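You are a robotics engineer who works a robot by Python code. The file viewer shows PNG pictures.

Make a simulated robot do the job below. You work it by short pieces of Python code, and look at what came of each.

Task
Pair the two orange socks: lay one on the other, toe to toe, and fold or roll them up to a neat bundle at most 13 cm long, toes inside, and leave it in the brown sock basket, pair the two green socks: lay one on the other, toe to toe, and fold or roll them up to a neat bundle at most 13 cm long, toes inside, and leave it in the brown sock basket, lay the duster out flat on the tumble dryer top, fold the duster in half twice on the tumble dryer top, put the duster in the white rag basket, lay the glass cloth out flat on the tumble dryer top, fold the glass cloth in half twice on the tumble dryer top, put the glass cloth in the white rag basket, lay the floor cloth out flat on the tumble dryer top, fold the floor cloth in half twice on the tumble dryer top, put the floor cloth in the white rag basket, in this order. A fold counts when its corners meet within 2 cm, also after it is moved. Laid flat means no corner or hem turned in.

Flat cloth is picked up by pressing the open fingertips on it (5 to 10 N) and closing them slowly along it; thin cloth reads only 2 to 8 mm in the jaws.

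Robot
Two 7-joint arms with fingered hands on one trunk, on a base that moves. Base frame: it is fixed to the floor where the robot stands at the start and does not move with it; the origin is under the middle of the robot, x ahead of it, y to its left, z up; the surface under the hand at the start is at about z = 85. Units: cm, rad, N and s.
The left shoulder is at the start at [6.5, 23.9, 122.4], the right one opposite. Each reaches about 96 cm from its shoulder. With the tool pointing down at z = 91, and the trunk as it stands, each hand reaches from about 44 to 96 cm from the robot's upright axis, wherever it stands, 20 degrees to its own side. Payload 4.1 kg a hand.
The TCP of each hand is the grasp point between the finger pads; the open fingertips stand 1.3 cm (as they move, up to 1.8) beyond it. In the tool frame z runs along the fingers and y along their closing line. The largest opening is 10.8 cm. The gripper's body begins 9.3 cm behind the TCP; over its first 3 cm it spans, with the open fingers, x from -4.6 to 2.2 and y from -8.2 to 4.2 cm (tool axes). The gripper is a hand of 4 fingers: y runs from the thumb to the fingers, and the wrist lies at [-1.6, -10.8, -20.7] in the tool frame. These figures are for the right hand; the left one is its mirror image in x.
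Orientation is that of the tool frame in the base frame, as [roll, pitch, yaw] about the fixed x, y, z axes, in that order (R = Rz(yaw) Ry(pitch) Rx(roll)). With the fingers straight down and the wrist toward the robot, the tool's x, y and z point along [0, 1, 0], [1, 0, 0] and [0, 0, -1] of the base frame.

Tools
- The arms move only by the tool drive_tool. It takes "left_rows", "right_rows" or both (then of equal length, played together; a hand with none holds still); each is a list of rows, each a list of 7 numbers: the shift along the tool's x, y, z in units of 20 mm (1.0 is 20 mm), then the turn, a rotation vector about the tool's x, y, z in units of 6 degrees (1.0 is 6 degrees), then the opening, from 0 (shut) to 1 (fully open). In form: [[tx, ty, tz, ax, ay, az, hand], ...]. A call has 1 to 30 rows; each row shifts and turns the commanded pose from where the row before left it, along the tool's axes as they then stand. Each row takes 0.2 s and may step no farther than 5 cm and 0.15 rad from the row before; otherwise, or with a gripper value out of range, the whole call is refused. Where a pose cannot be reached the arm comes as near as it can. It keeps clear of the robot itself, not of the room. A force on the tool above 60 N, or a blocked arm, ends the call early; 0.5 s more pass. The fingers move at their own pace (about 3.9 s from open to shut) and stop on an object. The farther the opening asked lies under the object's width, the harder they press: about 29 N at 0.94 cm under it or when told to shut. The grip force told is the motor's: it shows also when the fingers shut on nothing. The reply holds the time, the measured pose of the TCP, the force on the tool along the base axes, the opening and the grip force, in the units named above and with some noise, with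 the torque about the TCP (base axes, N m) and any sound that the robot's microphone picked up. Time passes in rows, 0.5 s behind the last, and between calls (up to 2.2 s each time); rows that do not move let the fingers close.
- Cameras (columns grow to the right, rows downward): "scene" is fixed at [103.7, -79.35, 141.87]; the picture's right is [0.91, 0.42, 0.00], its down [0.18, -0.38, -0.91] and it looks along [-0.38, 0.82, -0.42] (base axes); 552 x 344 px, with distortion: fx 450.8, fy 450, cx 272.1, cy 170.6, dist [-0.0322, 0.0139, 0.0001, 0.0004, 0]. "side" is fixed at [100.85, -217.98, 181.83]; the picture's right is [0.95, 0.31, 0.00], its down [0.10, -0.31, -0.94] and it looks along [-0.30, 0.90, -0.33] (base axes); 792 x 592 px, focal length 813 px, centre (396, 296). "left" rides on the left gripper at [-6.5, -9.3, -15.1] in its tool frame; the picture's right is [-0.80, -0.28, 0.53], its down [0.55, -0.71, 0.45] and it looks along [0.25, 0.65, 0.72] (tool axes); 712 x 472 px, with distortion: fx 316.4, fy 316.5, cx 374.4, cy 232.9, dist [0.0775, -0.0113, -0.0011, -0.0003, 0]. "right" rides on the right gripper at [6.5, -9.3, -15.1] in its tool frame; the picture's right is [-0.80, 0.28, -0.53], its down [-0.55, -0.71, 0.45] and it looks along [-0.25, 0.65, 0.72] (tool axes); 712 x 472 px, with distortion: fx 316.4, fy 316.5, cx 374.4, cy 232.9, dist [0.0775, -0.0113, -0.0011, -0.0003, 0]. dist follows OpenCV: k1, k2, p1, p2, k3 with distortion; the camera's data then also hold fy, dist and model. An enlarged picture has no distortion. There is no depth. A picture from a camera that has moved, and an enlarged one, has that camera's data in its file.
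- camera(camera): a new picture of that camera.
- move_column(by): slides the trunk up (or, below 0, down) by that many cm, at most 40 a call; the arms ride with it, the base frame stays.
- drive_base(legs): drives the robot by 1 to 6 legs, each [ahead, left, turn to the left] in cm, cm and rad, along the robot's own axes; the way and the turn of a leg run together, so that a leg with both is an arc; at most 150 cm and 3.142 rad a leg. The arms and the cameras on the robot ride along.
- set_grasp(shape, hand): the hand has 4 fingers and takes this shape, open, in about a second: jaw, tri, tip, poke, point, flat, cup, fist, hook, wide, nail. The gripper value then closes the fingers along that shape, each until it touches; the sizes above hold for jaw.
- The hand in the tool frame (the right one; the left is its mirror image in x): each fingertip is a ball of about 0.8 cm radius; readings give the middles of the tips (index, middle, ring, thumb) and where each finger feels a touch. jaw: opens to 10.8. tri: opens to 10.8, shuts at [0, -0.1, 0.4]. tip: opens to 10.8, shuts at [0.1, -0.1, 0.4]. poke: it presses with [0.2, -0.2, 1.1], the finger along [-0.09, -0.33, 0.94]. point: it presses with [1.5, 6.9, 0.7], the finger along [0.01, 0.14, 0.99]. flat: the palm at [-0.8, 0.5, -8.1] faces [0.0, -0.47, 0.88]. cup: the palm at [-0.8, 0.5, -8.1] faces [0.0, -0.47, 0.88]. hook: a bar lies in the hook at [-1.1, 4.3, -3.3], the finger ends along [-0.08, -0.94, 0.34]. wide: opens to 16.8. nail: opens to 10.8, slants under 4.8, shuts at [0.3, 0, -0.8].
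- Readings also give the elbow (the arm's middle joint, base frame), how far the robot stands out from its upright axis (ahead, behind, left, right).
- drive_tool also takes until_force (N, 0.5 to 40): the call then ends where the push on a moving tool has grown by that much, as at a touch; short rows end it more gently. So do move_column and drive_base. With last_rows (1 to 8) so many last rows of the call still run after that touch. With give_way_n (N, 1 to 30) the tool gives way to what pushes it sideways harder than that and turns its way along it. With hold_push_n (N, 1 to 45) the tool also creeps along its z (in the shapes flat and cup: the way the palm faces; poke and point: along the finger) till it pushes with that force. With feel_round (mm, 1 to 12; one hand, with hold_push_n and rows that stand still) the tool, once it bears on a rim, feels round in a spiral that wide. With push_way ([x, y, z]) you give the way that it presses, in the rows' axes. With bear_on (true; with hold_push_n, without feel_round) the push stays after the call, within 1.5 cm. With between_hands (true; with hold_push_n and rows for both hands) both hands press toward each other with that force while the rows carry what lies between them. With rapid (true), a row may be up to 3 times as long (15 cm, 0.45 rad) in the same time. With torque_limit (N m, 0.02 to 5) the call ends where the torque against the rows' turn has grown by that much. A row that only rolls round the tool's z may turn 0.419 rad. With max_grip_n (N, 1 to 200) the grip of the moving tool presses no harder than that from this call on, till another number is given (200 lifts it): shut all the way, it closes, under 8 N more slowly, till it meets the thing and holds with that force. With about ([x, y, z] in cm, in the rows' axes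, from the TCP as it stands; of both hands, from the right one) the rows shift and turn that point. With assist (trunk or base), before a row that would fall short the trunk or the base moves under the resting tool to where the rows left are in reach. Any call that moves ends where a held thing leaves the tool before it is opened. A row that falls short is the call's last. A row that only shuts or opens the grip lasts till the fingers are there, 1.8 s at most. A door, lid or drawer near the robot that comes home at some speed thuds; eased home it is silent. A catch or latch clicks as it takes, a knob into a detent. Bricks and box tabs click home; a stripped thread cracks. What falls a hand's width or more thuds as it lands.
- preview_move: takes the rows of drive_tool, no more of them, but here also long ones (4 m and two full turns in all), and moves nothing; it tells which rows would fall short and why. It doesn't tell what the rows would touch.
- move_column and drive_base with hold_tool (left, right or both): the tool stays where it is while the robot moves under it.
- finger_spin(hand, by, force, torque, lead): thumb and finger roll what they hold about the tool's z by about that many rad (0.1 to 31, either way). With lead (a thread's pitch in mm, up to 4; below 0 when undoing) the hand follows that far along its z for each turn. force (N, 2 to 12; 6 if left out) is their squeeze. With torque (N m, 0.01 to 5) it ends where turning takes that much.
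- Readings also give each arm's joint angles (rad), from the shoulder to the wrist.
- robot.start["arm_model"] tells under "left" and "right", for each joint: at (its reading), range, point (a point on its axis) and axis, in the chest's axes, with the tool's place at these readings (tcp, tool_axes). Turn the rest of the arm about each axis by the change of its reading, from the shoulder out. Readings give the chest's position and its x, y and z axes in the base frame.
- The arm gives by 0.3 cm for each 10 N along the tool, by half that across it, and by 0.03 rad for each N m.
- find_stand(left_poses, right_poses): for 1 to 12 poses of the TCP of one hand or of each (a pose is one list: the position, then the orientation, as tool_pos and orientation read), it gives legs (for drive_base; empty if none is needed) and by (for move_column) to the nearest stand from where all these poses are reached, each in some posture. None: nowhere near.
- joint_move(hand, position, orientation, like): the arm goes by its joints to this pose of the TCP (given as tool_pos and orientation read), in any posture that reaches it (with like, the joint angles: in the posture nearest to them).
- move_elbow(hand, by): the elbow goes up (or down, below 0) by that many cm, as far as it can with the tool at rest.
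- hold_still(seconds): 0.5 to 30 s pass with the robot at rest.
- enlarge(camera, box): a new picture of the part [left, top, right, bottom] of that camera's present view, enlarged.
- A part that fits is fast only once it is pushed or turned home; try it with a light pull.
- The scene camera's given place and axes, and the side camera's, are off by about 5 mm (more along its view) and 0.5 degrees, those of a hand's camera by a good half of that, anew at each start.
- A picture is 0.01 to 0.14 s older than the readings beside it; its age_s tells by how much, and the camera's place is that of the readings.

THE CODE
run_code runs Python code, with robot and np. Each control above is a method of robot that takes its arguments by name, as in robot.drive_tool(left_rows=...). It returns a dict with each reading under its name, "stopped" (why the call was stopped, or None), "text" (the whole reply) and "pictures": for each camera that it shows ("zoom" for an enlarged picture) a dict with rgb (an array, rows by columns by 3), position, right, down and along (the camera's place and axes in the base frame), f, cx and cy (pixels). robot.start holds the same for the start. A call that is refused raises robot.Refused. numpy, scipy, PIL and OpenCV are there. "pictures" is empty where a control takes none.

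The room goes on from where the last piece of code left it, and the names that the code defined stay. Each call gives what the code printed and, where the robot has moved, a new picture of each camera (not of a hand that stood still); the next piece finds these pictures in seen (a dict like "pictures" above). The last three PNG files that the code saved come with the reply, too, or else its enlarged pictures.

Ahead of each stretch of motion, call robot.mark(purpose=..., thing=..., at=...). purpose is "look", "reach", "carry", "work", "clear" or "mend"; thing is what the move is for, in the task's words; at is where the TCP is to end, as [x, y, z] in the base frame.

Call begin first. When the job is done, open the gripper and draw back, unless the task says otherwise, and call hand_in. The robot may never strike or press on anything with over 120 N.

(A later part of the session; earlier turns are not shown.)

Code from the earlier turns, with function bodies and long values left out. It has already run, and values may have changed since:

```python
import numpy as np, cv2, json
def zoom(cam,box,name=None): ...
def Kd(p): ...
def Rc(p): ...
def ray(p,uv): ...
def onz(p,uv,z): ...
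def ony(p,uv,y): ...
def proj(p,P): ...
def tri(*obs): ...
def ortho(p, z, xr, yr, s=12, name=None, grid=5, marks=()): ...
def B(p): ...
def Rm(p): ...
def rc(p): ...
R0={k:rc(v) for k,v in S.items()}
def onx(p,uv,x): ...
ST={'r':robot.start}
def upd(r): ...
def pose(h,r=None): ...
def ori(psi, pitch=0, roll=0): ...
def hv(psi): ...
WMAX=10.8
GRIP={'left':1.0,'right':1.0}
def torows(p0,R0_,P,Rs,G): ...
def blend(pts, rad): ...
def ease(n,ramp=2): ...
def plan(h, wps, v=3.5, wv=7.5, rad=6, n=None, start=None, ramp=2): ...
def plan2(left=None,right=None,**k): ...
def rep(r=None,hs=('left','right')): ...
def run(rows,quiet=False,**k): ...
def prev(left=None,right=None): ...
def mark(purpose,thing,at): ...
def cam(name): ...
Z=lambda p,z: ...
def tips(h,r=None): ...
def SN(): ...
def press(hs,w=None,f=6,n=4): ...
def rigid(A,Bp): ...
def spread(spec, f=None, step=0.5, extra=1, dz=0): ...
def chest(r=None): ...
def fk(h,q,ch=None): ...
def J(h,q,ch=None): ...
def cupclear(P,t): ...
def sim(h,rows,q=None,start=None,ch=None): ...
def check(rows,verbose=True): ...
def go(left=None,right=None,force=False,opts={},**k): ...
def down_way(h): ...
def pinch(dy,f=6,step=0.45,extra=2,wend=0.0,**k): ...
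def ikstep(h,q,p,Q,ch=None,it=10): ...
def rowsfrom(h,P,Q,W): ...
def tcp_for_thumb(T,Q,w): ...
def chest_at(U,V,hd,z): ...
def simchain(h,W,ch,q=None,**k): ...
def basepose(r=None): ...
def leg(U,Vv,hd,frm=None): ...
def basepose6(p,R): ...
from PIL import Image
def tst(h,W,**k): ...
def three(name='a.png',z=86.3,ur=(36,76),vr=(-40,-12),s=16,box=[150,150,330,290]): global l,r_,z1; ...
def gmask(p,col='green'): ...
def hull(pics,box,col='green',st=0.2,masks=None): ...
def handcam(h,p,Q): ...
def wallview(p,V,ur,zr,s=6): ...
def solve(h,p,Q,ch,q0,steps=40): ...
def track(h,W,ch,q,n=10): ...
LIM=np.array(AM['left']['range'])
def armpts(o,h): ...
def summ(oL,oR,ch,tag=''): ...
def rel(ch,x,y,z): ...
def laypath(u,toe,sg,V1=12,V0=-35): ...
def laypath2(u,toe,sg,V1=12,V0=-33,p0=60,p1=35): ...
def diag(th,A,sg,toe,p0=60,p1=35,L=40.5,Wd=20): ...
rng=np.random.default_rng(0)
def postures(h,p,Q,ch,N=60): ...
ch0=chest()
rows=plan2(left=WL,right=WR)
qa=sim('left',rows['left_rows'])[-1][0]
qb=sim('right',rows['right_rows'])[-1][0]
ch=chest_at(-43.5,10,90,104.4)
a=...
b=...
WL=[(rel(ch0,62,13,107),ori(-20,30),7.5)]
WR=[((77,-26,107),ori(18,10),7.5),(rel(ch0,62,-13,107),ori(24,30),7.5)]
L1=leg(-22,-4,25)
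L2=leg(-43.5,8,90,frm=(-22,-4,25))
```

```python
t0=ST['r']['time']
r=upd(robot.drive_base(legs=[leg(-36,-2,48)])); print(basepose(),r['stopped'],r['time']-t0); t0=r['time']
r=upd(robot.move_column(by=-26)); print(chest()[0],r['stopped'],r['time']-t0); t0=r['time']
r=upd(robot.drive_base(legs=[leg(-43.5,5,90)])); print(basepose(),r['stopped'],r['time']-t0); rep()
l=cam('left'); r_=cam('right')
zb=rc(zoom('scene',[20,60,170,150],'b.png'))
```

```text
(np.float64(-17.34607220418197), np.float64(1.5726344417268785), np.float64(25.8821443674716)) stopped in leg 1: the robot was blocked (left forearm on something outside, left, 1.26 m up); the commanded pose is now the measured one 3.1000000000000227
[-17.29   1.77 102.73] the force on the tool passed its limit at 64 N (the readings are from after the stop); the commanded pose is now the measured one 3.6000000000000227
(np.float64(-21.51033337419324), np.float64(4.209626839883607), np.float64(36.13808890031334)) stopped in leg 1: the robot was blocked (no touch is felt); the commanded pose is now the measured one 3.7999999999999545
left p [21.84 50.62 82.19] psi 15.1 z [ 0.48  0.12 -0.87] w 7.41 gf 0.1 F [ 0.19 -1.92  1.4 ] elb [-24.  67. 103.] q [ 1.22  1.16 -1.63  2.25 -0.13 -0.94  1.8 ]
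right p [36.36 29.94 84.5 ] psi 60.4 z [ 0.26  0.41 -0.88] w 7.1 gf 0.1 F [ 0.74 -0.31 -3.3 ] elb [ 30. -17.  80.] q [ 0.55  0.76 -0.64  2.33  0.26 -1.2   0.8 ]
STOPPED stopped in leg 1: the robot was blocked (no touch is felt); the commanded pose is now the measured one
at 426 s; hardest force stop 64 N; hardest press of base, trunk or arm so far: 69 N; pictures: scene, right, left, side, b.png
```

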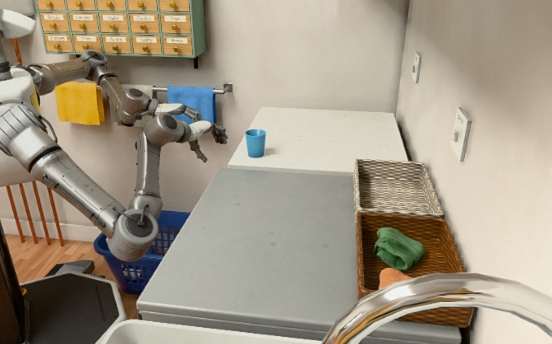

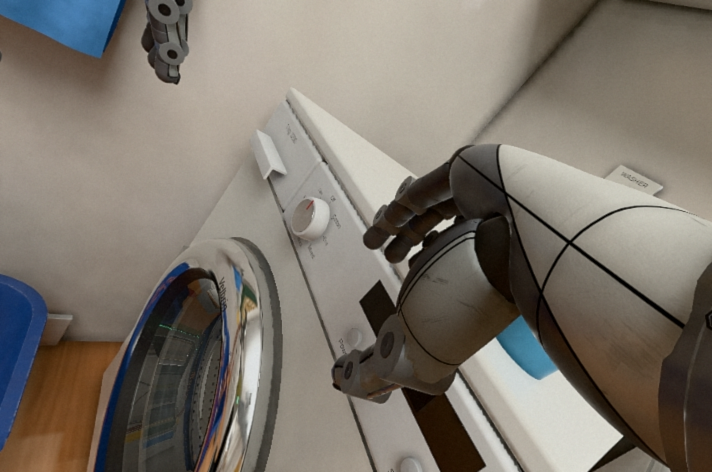

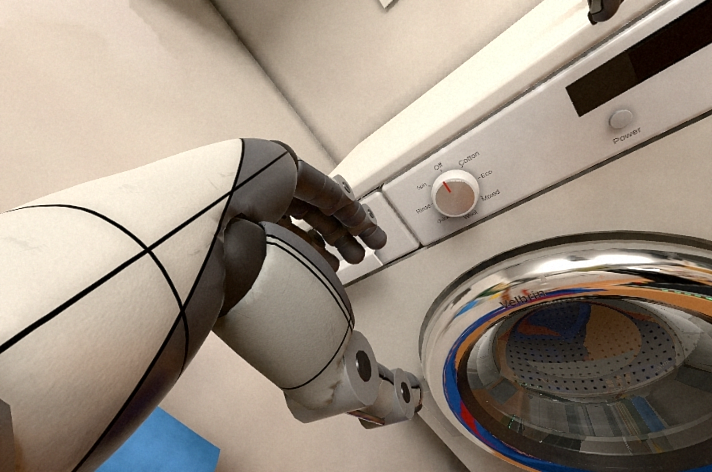

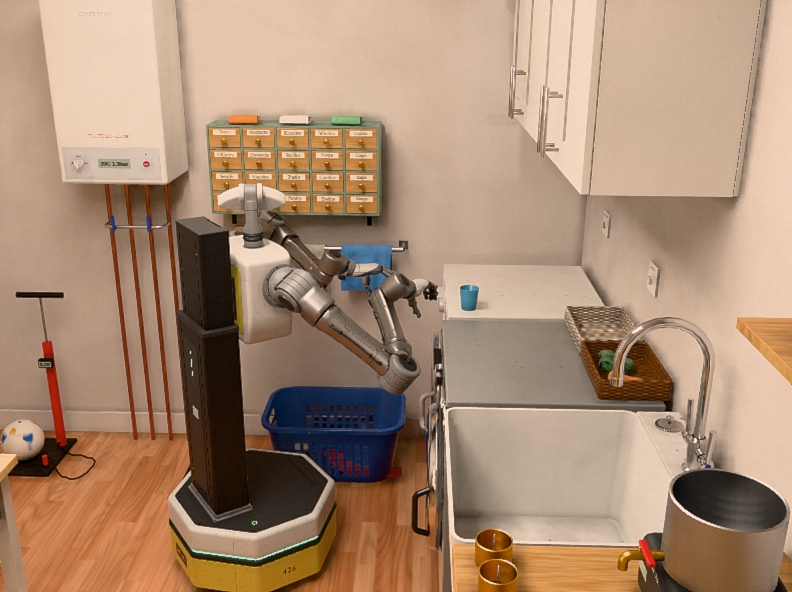

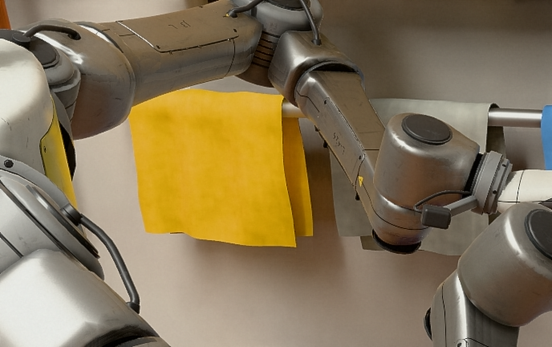

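```python
print(ST['r']['text'])
za=rc(zoom('side',[195,100,400,240],'a.png'))
zb=rc(zoom('scene',[190,100,310,190],'b.png'))
print('cup',onz(zb,(300,225),85), 'start', onz(R0['scene'],(255,157),85), onz(cam('scene'),(255,157),85))
P,_,t,_=fk('left',ST['r']['left_joint angles']); print(P.round(1))
Image.fromarray(np.hstack([np.array(Image.fromarray(p['rgb']).crop((225,110,290,175)).resize((390,390),Image.LANCZOS)) for p in (R0['scene'],cam('scene'))])).save('c.png')
```

```text
time: 425.9
left_tool_pos: [7.42, 54.63, 82.19]
left_orientation: [2.618, 0.006, 2.103]
left_contact_force: [0.7, -1.8, 1.4]
left_moment: [0.01, -0.02, 0.31]
left_width: 7.41
left_grasp_force: 0.1
left_shape: jaw
left_fingertips: [[-0.76, 4.53, 0.47], [0.98, 4.55, 0.41], [2.81, 4.47, -0.03], [0.5, -4.44, 0.33]]
left_joint angles: [1.218, 1.162, -1.632, 2.253, -0.126, -0.944, 1.798]
left_elbow: [-41.2, 57.7, 102.9]
right_tool_pos: [26.97, 38.62, 84.5]
right_orientation: [2.637, 0.023, 2.885]
right_contact_force: [0.8, -0.1, -3.3]
right_moment: [0.55, 0.06, 0.06]
right_width: 7.1
right_grasp_force: 0.1
right_shape: jaw
right_fingertips: [[0.84, 4.06, 0.42], [-0.91, 4.23, 0.4], [-2.74, 4.21, -0.02], [-0.41, -4.14, 0.28]]
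right_joint angles: [0.553, 0.763, -0.639, 2.328, 0.257, -1.199, 0.799]
right_elbow: [33.0, -8.3, 80.3]
the left forearm leant on something, up to 23 N
trunk travel left (down, up): [-53.4, 40.6]
robot x, y, heading: [-21.85, -1.73, 0.903]
stands out: [68.0, 29.0, 60.0, 55.0]
chest position: [-21.42, -1.53, 102.7]
chest axes: [[0.6189, 0.7854, -0.0035], [-0.7854, 0.6189, 0.0002], [0.0023, 0.0026, 1.0]]
hardest press of base, trunk or arm so far: 69 N
stops so far: 3, the hardest at 64 N
stopped in leg 1: the robot was blocked (no touch is felt); the commanded pose is now the measured one
cup [52.76 23.97 85.  ] start [52.17 25.03 85.  ] [52.17 25.03 85.  ]
[[-25.3  21.4 102.8]
 [-27.8  28.2 104.1]
 [-27.5  39.6 104.3]
 [-24.   66.4 103. ]
 [-15.3  62.   97.9]
 [  2.2  46.8  94.9]
 [  7.1  48.1  92.8]]
at 426 s; hardest press of base, trunk or arm so far: 69 N; pictures: a.png, b.png, c.png
```

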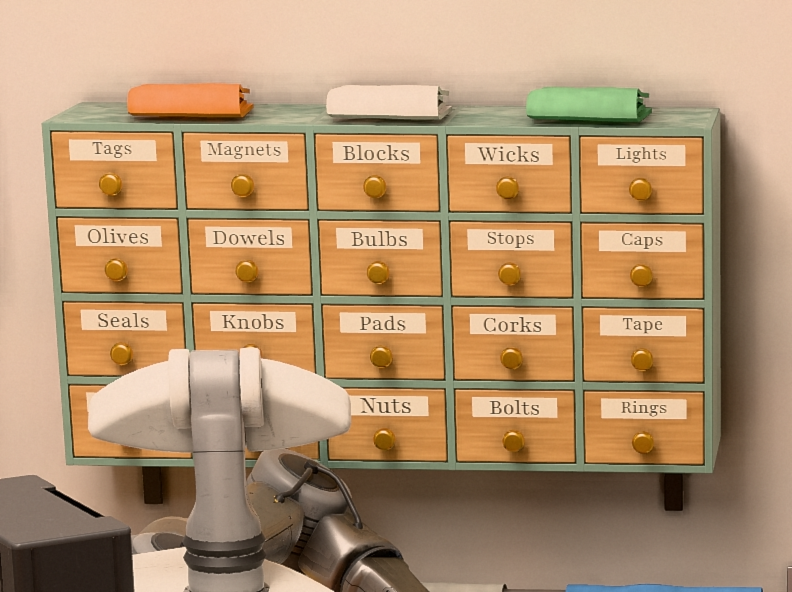

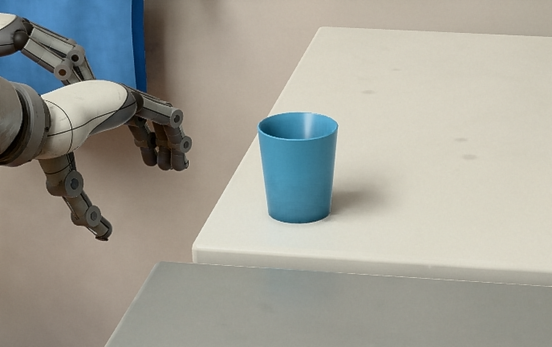

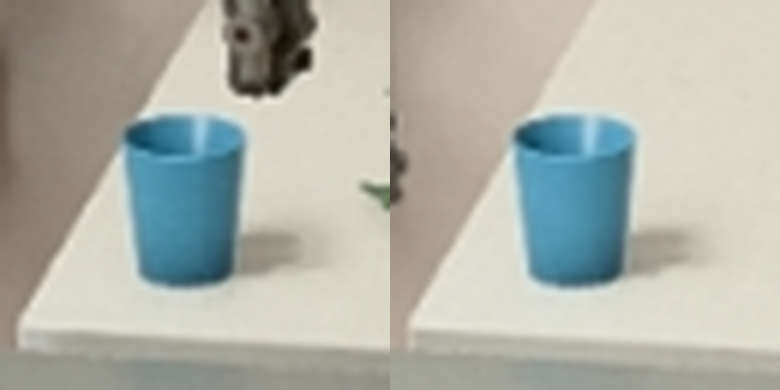

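```python
BOX={'wallL':((-300,200),(91,200),(0,300)),'cabinet':((-53,20),(71,95),(104,147)),'brackets':((-44,17),(76,95),(99,105)),'boiler':((-115,-57),(56,95),(114,220)),
 'pipes':((-98,-67),(83,95),(0,120)),'rail':((-59,29),(81,95),(89.5,95)),'machines':((42.5,110),(-47,80),(0,85)),'doors':((33,43),(-45,75),(20,72)),'panel':((39,43),(-45,80),(72,82.5)),
 'sink':((41,110),(-250,-47),(0,88)),'cup':((48,56.5),(22,31),(85,93.5)),'cupboard':((65.5,110),(-140,95),(145,260)),'baskets':((82.5,102),(-43,15.5),(85,91.5)),
 'wallU':((102,200),(-300,200),(0,300)),'tap':((66,92),(-84,-72),(88,123)),'laundry':((-32,29),(44,90),(0,42)),'table':((-200,-56),(-135,-74),(0,95))}
def bdist(X,b):
    lo=np.array([k[0] for k in b]); hi=np.array([k[1] for k in b]); return np.linalg.norm(np.maximum(np.maximum(lo-X,X-hi),0),axis=1)
def caps(h,q,ch):
    P,A,tc,R=fk(h,q,ch); sx=1 if h=='right' else -1
    X=np.vstack([np.linspace(P[1],P[3],6),np.linspace(P[3],P[5],7)[1:],P[6],tc+R@[-1.2*sx,-5,-14],tc+R@[-1.2*sx,-1,-10.5],tc+R@[6.5*sx,-9.3,-15.1]])
    return X,np.array([8,7,6.5,6.5,7,8.5,7,5.5,5.5,5.5,6,7,5,4.5,4.5,2.5]),tc,R
def clear(h,q,ch,w=None,skip=()):
    X,rd,tc,R=caps(h,q,ch); w=GRIP[h]*WMAX if w is None else w; sx=1 if h=='right' else -1
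    F=np.array([tc+R@v for v in ([0,w/2+.8,.3],[-2.8*sx,w/2+.8,0],[0,-w/2-.8,.3],[-1*sx,w/2+3.2,-5],[0,-w/2-2.5,-4])]); out={}
    for k,b in BOX.items():
        if k in skip: continue
        out[k]=min((bdist(X,b)-rd).min(),(bdist(F,b)-np.array([.8,.8,.8,2.5,1.5])).min() if k not in ('machines','baskets','panel') or w<0 else 99)
    return out
def report(cl,tag='',n=3):
    m={k:min(c[k] for c in cl) for k in cl[0]}; s=sorted(m.items(),key=lambda x:x[1])[:n]
    print('  clear',tag,', '.join('%s %.1f'%x for x in s)); return s[0][1]
def legposes(L,frm):
    u,v,h=frm; out=[]
    for ahead,left,th in L:
        for i in range(20):
            a=np.radians(h)+th/40; u+=(np.cos(a)*ahead-np.sin(a)*left)/20; v+=(np.sin(a)*ahead+np.cos(a)*left)/20; h+=np.degrees(th)/20; out.append((u,v,h))
    return out
def legs_to(pts,frm=None):
    f=frm or basepose(); L=[]
    for p in pts: L.append(leg(*p,frm=f)); f=p
    return L
def chk_drive(pts,z=None,q=None,frm=None):
    f=frm or basepose(); PS=legposes(legs_to(pts,f),f); z=z or chest()[0][2]; m=99
    for h in ('left','right'):
        qq=np.array(ST['r'][h+'_joint angles']) if q is None else q[h]; cl=[]
        for u,v,hd in PS:
            ch=chest_at(u+.6*np.cos(np.radians(hd)),v+.6*np.sin(np.radians(hd)),hd,z); c=clear(h,qq,ch); _,_,tc,R=fk(h,qq,ch)
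            for k in ('machines','baskets','panel'): c[k]=min(c[k],bdist(tc[None],BOX[k])[0]-GRIP[h]*WMAX/2-2)
            cl.append(c)
        m=min(m,report(cl,h))
    A=np.array(PS); print('  base U max %.1f V max %.1f'%(A[:,0].max(),A[:,1].max())); return m
def drive(pts,minc=3.0,**k):
    m=chk_drive(pts)
    if m<minc: print('NOT DRIVEN'); return False
    t0=ST['r']['time']; r=upd(robot.drive_base(legs=legs_to(pts),**k)); print('base',np.round(basepose(),1),'%.1f s'%(r['time']-t0),r['stopped'])
    return not r['stopped']
for h in ('left','right'): report([clear(h,ST['r'][h+'_joint angles'],chest())],h+' now')
chk_drive([(-27,-6,38)]); print()
chk_drive([(-43.5,-8,75),(-43.5,5,90)],frm=(-27,-6,38))
```

```text
clear left now cabinet -3.8, brackets 1.1, rail 8.2
  clear right now doors 0.4, panel 0.8, machines 4.3
  clear left cabinet -3.6, brackets 1.3, rail 8.4
  clear right panel -1.9, doors 0.5, machines 0.8
  base U max -21.8 V max 3.7

  clear left boiler 2.8, cabinet 6.2, rail 7.6
  clear right doors 3.3, panel 5.3, brackets 5.9
  base U max -27.8 V max 5.0
at 426 s; hardest press of base, trunk or arm so far: 69 N; pictures: none, as the robot has not moved
```

```python
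BOX['boiler']=((-115,-57),(56,95),(118,220))
mark('reach','duster',(-43.5,68,82))
pts=[(-30,-5,36.5),(-43.5,-8,72),(-43.5,5,90)]
chk_drive(pts[1:],frm=pts[0])
drive(pts,minc=-4.0)
rep()
l=cam('left'); r_=cam('right')
zb=rc(zoom('scene',[20,60,170,150],'b.png'))
```

```text
clear left cabinet 5.2, boiler 6.5, rail 7.6
  clear right doors 5.9, brackets 5.9, panel 7.3
  base U max -30.7 V max 5.0
  clear left cabinet -3.6, brackets 1.3, boiler 6.5
  clear right panel -1.8, doors 0.6, machines 0.9
  base U max -21.9 V max 5.0
base [-43.5   4.9  90.4] 4.3 s None
left p [-56.02  67.19  82.1 ] psi 69.4 z [ 0.18  0.46 -0.87] w 7.41 gf 0.0 F [1.64 0.68 2.  ] elb [-96.  39. 103.] q [ 1.22  1.16 -1.63  2.25 -0.13 -0.94  1.8 ]
right p [-30.76  66.92  84.42] psi 114.7 z [-0.18  0.45 -0.88] w 7.1 gf 0.0 F [ 1.25 -0.35 -2.4 ] elb [ 3. 34. 80.] q [ 0.55  0.76 -0.64  2.33  0.26 -1.2   0.8 ]
at 430 s; hardest press of base, trunk or arm so far: 69 N; pictures: scene, right, left, side, b.png
```

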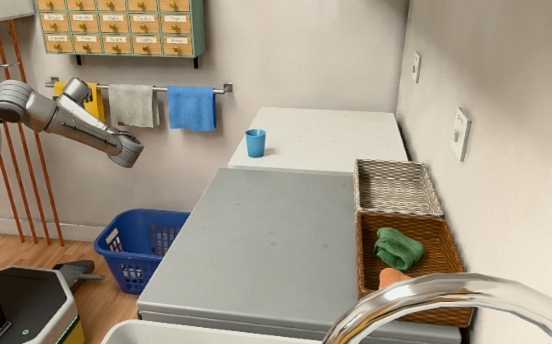

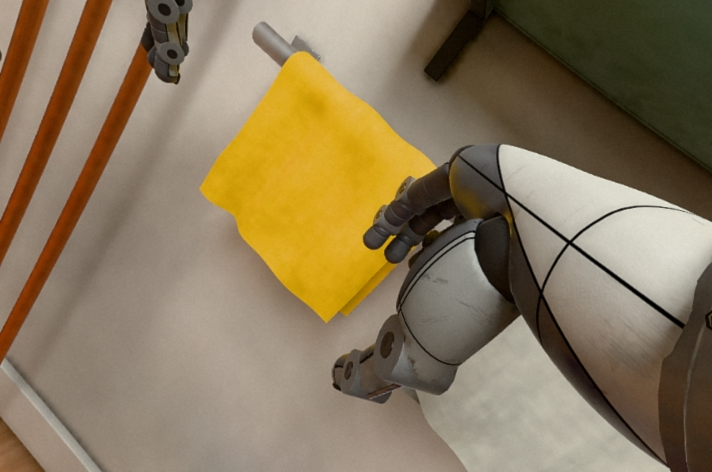

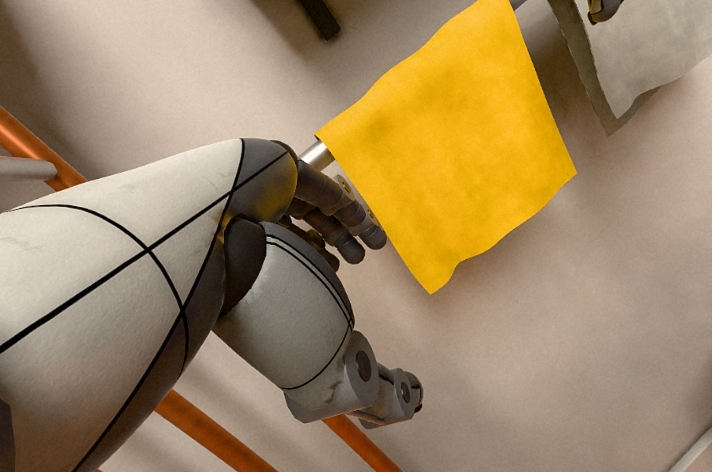

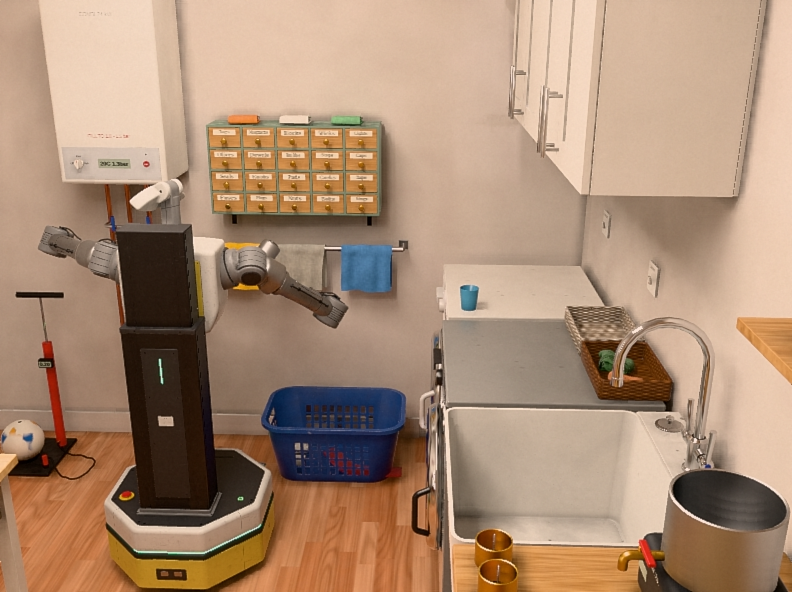

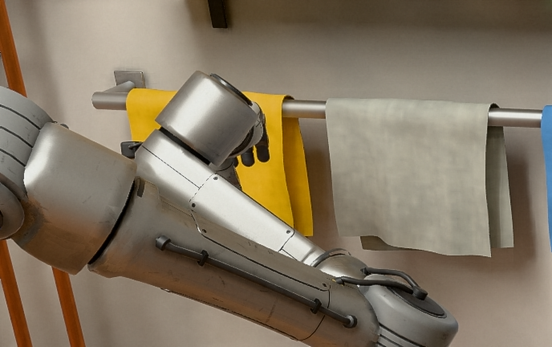

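```python
FL,e1=tri((l,(431,294)),(r_,(200,189))); FR,e2=tri((l,(577,173)),(r_,(326,322))); print(FL,e1,FR,e2)
print('FR scene',tri((zb,(296,247)),(l,(577,173)),(r_,(326,322))),'BR',tri((zb,(313,236)),(r_,(346,316))))
print('kink',tri((l,(457,264)),(r_,(236,217))),'top left',tri((l,(315,134)),(r_,(297,52))))
z3=rc(zoom('left',[380,110,620,310],'a.png')); z4=rc(zoom('right',[170,160,390,340],'b.png'))
```

```text
[-52.21  77.63  73.68] [0.26, 0.26] [-32.5   77.88  72.92] [0.33, 0.33]
FR scene (array([-32.27,  78.32,  72.7 ]), [0.24, 0.41, 0.37]) BR (array([-31.5 ,  81.79,  73.09]), [0.08, 0.08])
kink (array([-47.92,  79.13,  73.33]), [0.27, 0.27]) top left (array([-51.34,  78.47,  91.51]), [0.24, 0.24])
at 430 s; hardest press of base, trunk or arm so far: 69 N; pictures: a.png, b.png
```

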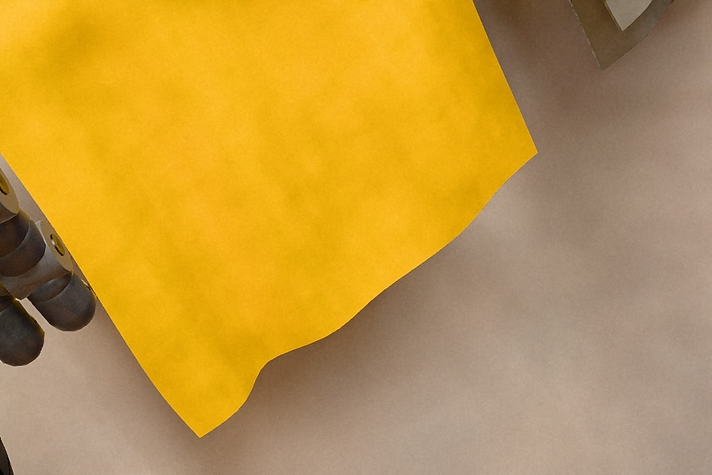

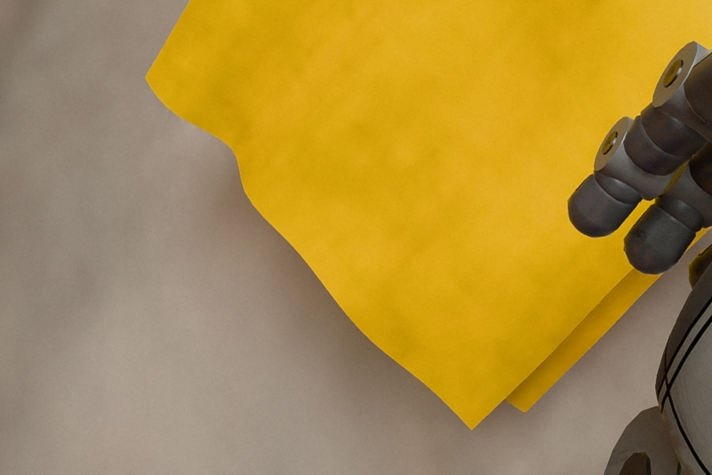

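```python
BOX['rail']=((-59,29),(78.5,95),(89.5,94))
def tcp_thumb(h,T,Q,w): return np.array(T,float)+(w/2+0.85)*Q[:,1]-0.3*Q[:,2]+(0.04*w if h=='right' else -0.04*w)*Q[:,0]
def check2(rows,show=False,skip=()):
    ch=chest(); ok=True; O={}
    for k,rw in rows.items():
        h=k.split('_')[0]; o=sim(h,rw); O[h]=o; qs=np.array([x[0] for x in o]); mg=np.minimum(qs-LIM[:,0],LIM[:,1]-qs).min(0)
        print(' chk',h,'n',len(rw),'margin %.2f(j%d) err %.2f'%(mg.min(),mg.argmin()+1,max(x[3] for x in o)),'elb',o[-1][1][3].round(0),'q',o[-1][0])
        m=report([clear(h,x[0],ch,w=r[6]*WMAX,skip=skip) for x,r in zip(o,rw)],h); ok&=m>1.5
        if show:
            for x in o[::3]: print('     ',x[0],x[1][3].round(0))
    return ok
QL=ori(90-20,108); QR=ori(90+20,108); w=7.3
WL=[((-54,68,77),ori(70,60),w),(tcp_thumb('left',(-51.2,75.3,70),QL,w),QL,w)]
WR=[((-31.5,68,78),ori(110,60),w),(tcp_thumb('right',(-33.6,75.3,69.3),QR,w),QR,w)]
rows=plan2(WL,WR,wv=6.5); check2(rows,show=True); print(robot.preview_move(**rows)['text'][:900])
```

```text
chk left n 15 margin 0.12(j7) err 0.00 elb [-77.  41.  78.] q [ 0.79  0.44 -1.43  0.86 -1.77 -1.66  2.89]
  clear left rail 5.8, cabinet 11.9, brackets 13.3
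      [ 1.18  1.15 -1.62  2.24 -0.19 -0.95  1.82] [-96.  39. 102.]
      [ 0.95  1.05 -1.55  2.08 -0.7  -1.    2.01] [-95.  38.  94.]
      [ 0.82  0.91 -1.49  1.81 -1.18 -1.08  2.28] [-92.  38.  88.]
      [ 0.78  0.75 -1.48  1.49 -1.52 -1.29  2.54] [-88.  39.  83.]
      [ 0.78  0.53 -1.45  1.05 -1.72 -1.56  2.79] [-81.  40.  80.]
 chk right n 15 margin 0.19(j2) err 0.00 elb [-27.  27.  68.] q [ 0.33 -0.19  0.08  0.99 -0.33  1.25  0.21]
  clear right rail 6.0, brackets 6.7, laundry 8.0
      [ 0.52  0.75 -0.64  2.32  0.2  -1.16  0.8 ] [ 3. 33. 79.]
      [ 0.27  0.58 -0.6   2.19 -0.23 -0.76  0.81] [-1. 25. 72.]
      [ 0.06  0.19 -0.36  1.9  -0.63 -0.13  0.81] [-13.  18.  65.]
      [ 0.06 -0.16 -0.07  1.58 -0.61  0.52  0.54] [-26.  17.  65.]
      [ 0.24 -0.21  0.07  1.17 -0.4   1.05  0.29] [-28.  24.  67.]
every row is in reach
left fingertips at the last pose, as now bent (base frame): [[-68.7, 56.1, 78.7], [-70.4, 56.1, 78.7], [-72.3, 55.9, 78.5], [-69.8, 58.8, 70.1]]
right fingertips at the last pose, as now bent (base frame): [[-52.0, 60.7, 77.5], [-50.6, 61.7, 77.6], [-48.9, 62.5, 77.5], [-52.3, 63.5, 69.6]]
at 430 s; hardest press of base, trunk or arm so far: 69 N; pictures: scene, side
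```

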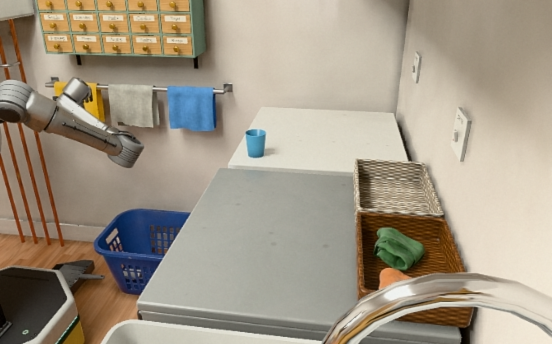

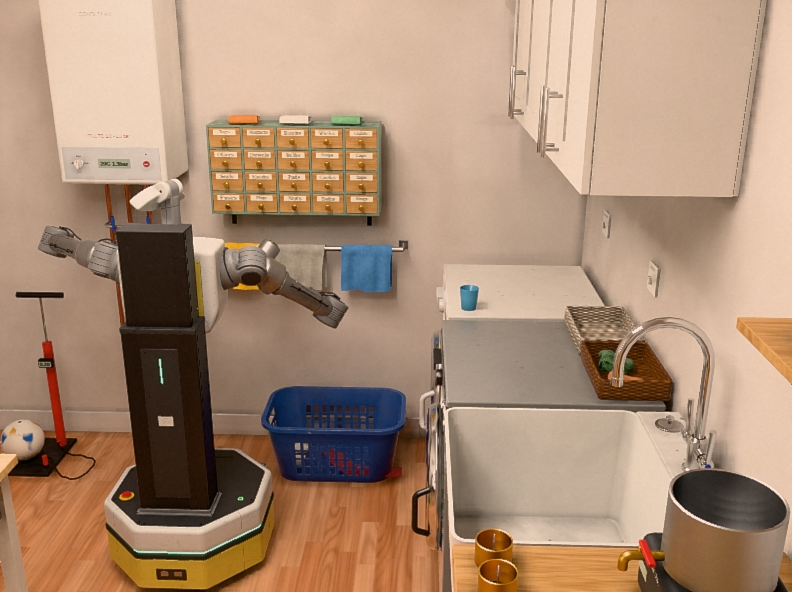

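```python
QL=ori(90-18,113); QR=ori(90+18,113); w=7.3
WL=[((-54,68,77),ori(71,62),w),(tcp_thumb('left',(-51.2,75.3,70.6),QL,w),QL,w)]
WR=[((-31.5,68,78),ori(109,62),w),(tcp_thumb('right',(-33.6,75.3,69.9),QR,w),QR,w)]
def go2(left=None,right=None,opts={},force=False,skip=(),**k):
    rows=plan2(left,right,**k); ok=check2(rows,skip=skip); n=len(next(iter(rows.values())))
    t=robot.preview_move(**(rows if n<=30 else plan2(left,right,**{**k,'n':30})))['text']; ok2='every row is in reach' in t
    if not ok2: print('PREVIEW',t[:700])
    if (ok or force) and ok2: return run(rows,**opts)
    print('NOT MOVED')
WL2=[(tcp_thumb('left',T,QL,w),QL,w) for T in ((-50.2,80.4,72.2),(-50.2,80.4,76))]; WR2=[(tcp_thumb('right',T,QR,w),QR,w) for T in ((-34.5,80.2,71.6),(-34.5,80.2,75.5))]
print(robot.preview_move(**plan2(WL+WL2,WR+WR2,wv=6.5))['text'][:500])
mark('reach','duster',WR[-1][0])
go2(WL,WR,wv=6.5)
l=cam('left'); r_=cam('right')
```

```text
every row is in reach
left fingertips at the last pose, as now bent (base frame): [[-69.0, 60.6, 84.4], [-70.7, 60.5, 84.4], [-72.6, 60.3, 84.2], [-70.2, 63.9, 76.0]]
right fingertips at the last pose, as now bent (base frame): [[-53.9, 64.6, 83.5], [-52.4, 65.5, 83.5], [-50.7, 66.2, 83.4], [-54.5, 68.0, 75.8]]
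 chk left n 16 margin 0.10(j7) err 0.00 elb [-75.  41.  78.] q [ 0.79  0.38 -1.43  0.77 -1.77 -1.76  2.9 ]
  clear left rail 5.8, cabinet 11.8, brackets 13.3
 chk right n 16 margin 0.16(j2) err 0.00 elb [-28.  28.  69.] q [ 0.38 -0.21  0.12  0.9  -0.31  1.37  0.16]
  clear right rail 6.0, brackets 6.7, laundry 7.0
left p [-51.53  73.21  74.63] psi -108.3 z [0.29 0.87 0.39] w 7.27 gf 0.0 F [ 1.78 -1.43  2.9 ] elb [-75.  41.  78.] q [ 0.8   0.38 -1.44  0.77 -1.75 -1.77  2.9 ]
right p [-33.19  73.28  74.  ] psi -72.0 z [-0.28  0.87  0.39] w 7.53 gf 0.1 F [-1.13  1.15 -1.9 ] elb [-23.  28.  68.] q [ 0.35 -0.03 -0.27  0.99  0.1   1.31 -0.04]
at 434 s; hardest press of base, trunk or arm so far: 69 N; pictures: scene, right, left, side
```

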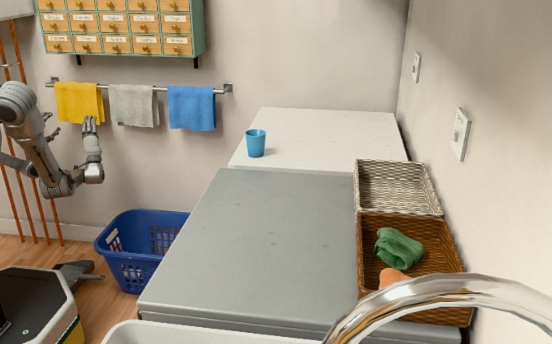

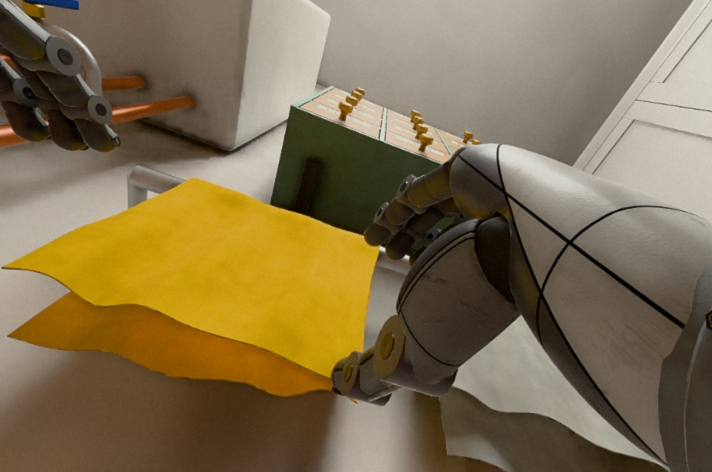

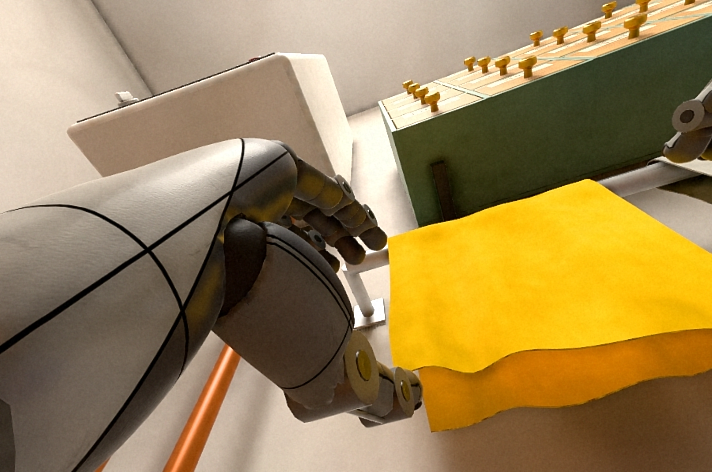

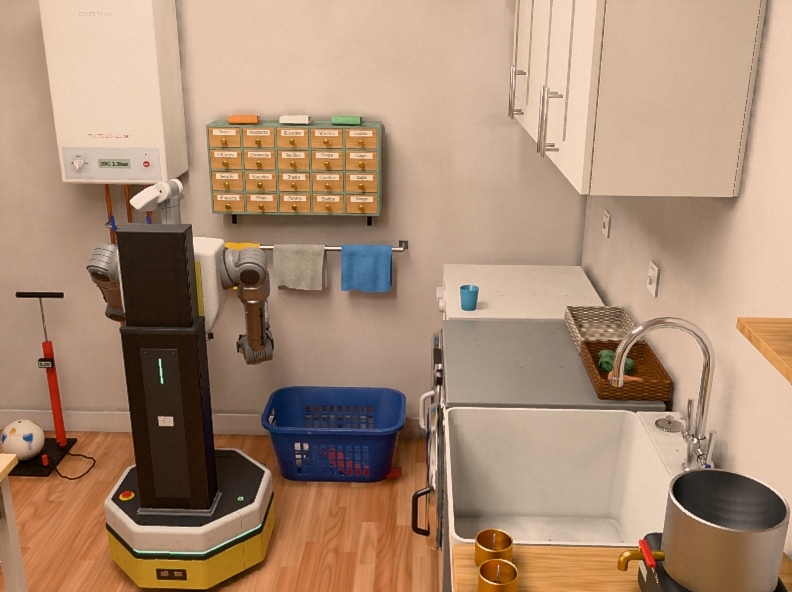

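```python
print('BL',tri((l,(431,431)),(r_,(8,336))),'FL',tri((l,(395,366)),(r_,(1,267))),'kink',tri((l,(520,350)),(r_,(135,305))))
print('knob',tri((l,(432,99)),(r_,(346,108))),'cab corner',tri((l,(391,129)),(r_,(291,107))))
Image.fromarray(np.hstack([ortho(p,73.3,(-56,-28),(72,86),28,grid=2,marks=[tips(h)[3][:2] for h in ('left','right')]) for p in (l,r_)])).save('a.png')
print(tips('left').round(1),tips('right').round(1))
```

```text
BL (array([-51.05,  81.16,  71.74]), [0.31, 0.31]) FL (array([-51.93,  77.45,  73.25]), [0.05, 0.05]) kink (array([-45.  ,  76.88,  72.1 ]), [0.21, 0.21])
knob (array([-40.33,  69.24, 106.96]), [0.07, 0.07]) cab corner (array([-46.87,  70.75, 103.81]), [0.26, 0.26])
[[-51.2  71.7  78.9]
 [-52.8  72.3  78.8]
 [-54.8  72.5  78.7]
 [-51.3  75.3  70.7]] [[-33.6  71.7  78.1]
 [-31.9  72.3  78.2]
 [-30.1  72.5  78.1]
 [-33.3  75.3  70. ]]
at 434 s; hardest press of base, trunk or arm so far: 69 N; pictures: a.png
```

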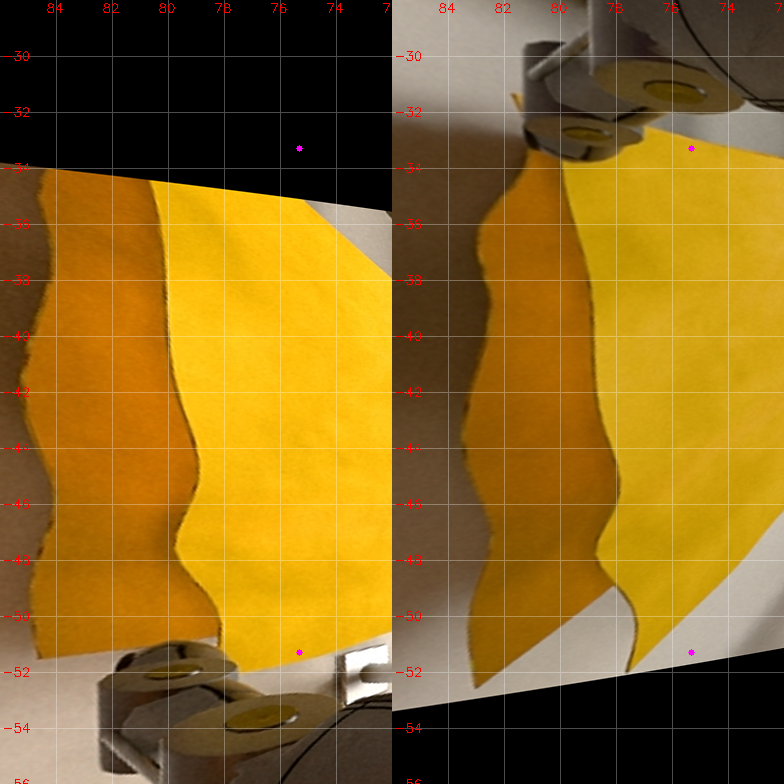

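```python
zr=rc(zoom('right',[230,310,390,420],'a.png')); zl=rc(zoom('left',[380,320,560,450],'b.png'))
def yel(p):
    a=p['rgb'].astype(float); return (a[...,0]>120)&(a[...,2]<0.45*a[...,1])
def section(U,pics,name,Vr=(74,86),zr_=(68,78),s=40):
    Vv,Zz=np.meshgrid(Vr[0]+(np.arange(int((Vr[1]-Vr[0])*s))+.5)/s,zr_[1]-(np.arange(int((zr_[1]-zr_[0])*s))+.5)/s); ims=[]
    for p in pics:
        uv=proj(p,np.stack([np.full(Vv.size,U),Vv.ravel(),Zz.ravel()],1)).astype(np.float32)
        ims.append(cv2.remap(np.ascontiguousarray(p['rgb']),uv[:,0].reshape(Vv.shape),uv[:,1].reshape(Vv.shape),cv2.INTER_LINEAR).astype(float))
    im=np.mean(ims,0).astype(np.uint8).copy()
    for v in range(Vr[0],Vr[1]): cv2.line(im,((v-Vr[0])*s,0),((v-Vr[0])*s,im.shape[0]),(255,255,255),1); cv2.putText(im,str(v),((v-Vr[0])*s+2,12),0,.4,(255,0,0),1)
    for z in range(zr_[0],zr_[1]): cv2.line(im,(0,(zr_[1]-z)*s),(im.shape[1],(zr_[1]-z)*s),(255,255,255),1); cv2.putText(im,str(z),(2,(zr_[1]-z)*s-2),0,.4,(255,0,0),1)
    return im
Image.fromarray(np.vstack([np.hstack([section(-50,[z3,zl],''),section(-50,[z4,r_],'')]),np.hstack([section(-34.7,[z4,zr],''),section(-34.7,[z3,zr],'')])])).save('c.png')
```

```text
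at 434 s; hardest press of base, trunk or arm so far: 69 N; pictures: a.png, b.png, c.png
```

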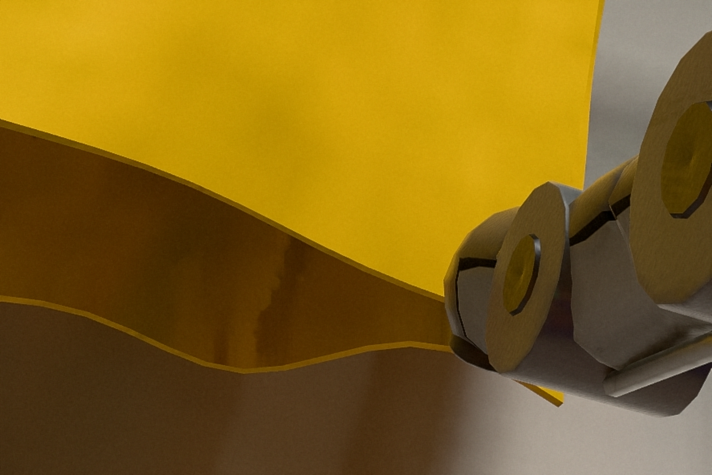

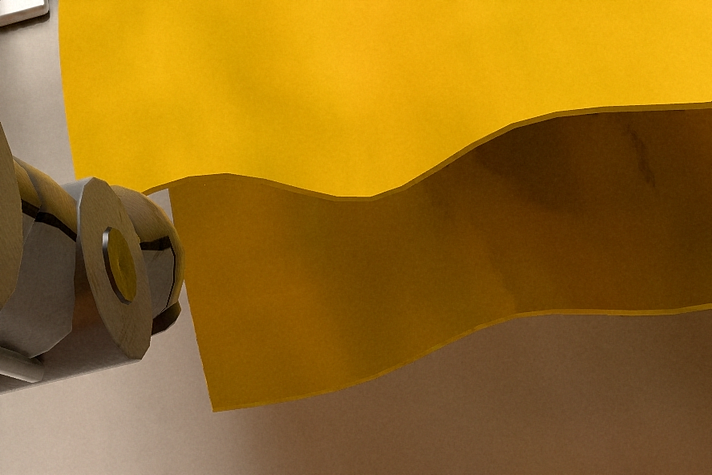

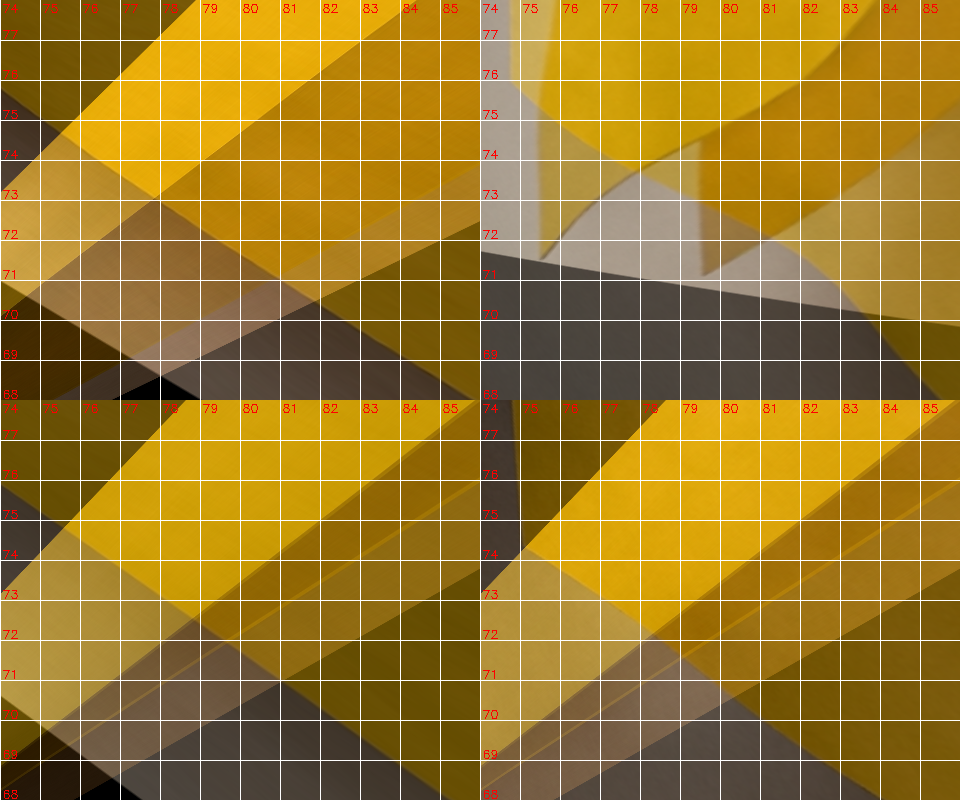

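```python
WL=[(tcp_thumb('left',T,QL,w),QL,w) for T in ((-50.3,78.6,71.0),(-50.1,79.9,71.8),(-50.1,80.1,74.0),(-50.1,79.6,75.8))]
WR=[(tcp_thumb('right',T,QR,w),QR,w) for T in ((-35.4,79.0,70.4),(-35.7,80.3,71.2),(-35.7,80.5,73.4),(-35.7,80.0,75.2))]
mark('reach','duster',WR[-1][0])
go2(WL,WR,v=1.2,rad=0.8)
print(tips('left').round(1),tips('right').round(1))
zr=rc(zoom('right',[180,200,480,450],'a.png')); zl=rc(zoom('left',[300,200,600,450],'b.png'))
zb=rc(zoom('scene',[40,70,130,140],'c.png'))
```

```text
chk left n 11 margin 0.00(j7) err 0.10 elb [-74.  44.  82.] q [ 0.93  0.4  -1.54  0.78 -1.59 -1.73  2.89]
  clear left rail 4.9, wallL 10.5, pipes 14.0
 chk right n 11 margin 0.35(j2) err 0.00 elb [-24.  32.  70.] q [ 0.46 -0.05 -0.25  0.99  0.12  1.2  -0.06]
  clear right rail 5.3, laundry 7.2, wallL 10.1
left p [-50.47  77.62  79.82] psi -108.0 z [0.28 0.88 0.39] w 7.27 gf 0.0 F [ 2.4  -1.08  1.2 ] elb [-75.  44.  82.] q [ 0.94  0.4  -1.56  0.78 -1.58 -1.74  2.89]
right p [-35.41  77.96  79.11] psi -71.9 z [-0.28  0.88  0.39] w 5.84 gf 2.2 F [-0.01  1.46 -4.9 ] elb [-23.  32.  70.] q [ 0.46 -0.02 -0.3   1.    0.19  1.2  -0.1 ]
[[-50.1  76.1  84.1]
 [-51.7  76.7  84. ]
 [-53.7  76.9  83.9]
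 [-50.3  79.7  75.9]] [[-35.8  76.7  82.7]
 [-34.2  77.1  82.8]
 [-32.4  77.5  82.3]
 [-35.6  79.7  76. ]]
at 437 s; hardest press of base, trunk or arm so far: 69 N; pictures: scene, right, left, side, a.png, b.png, c.png
```

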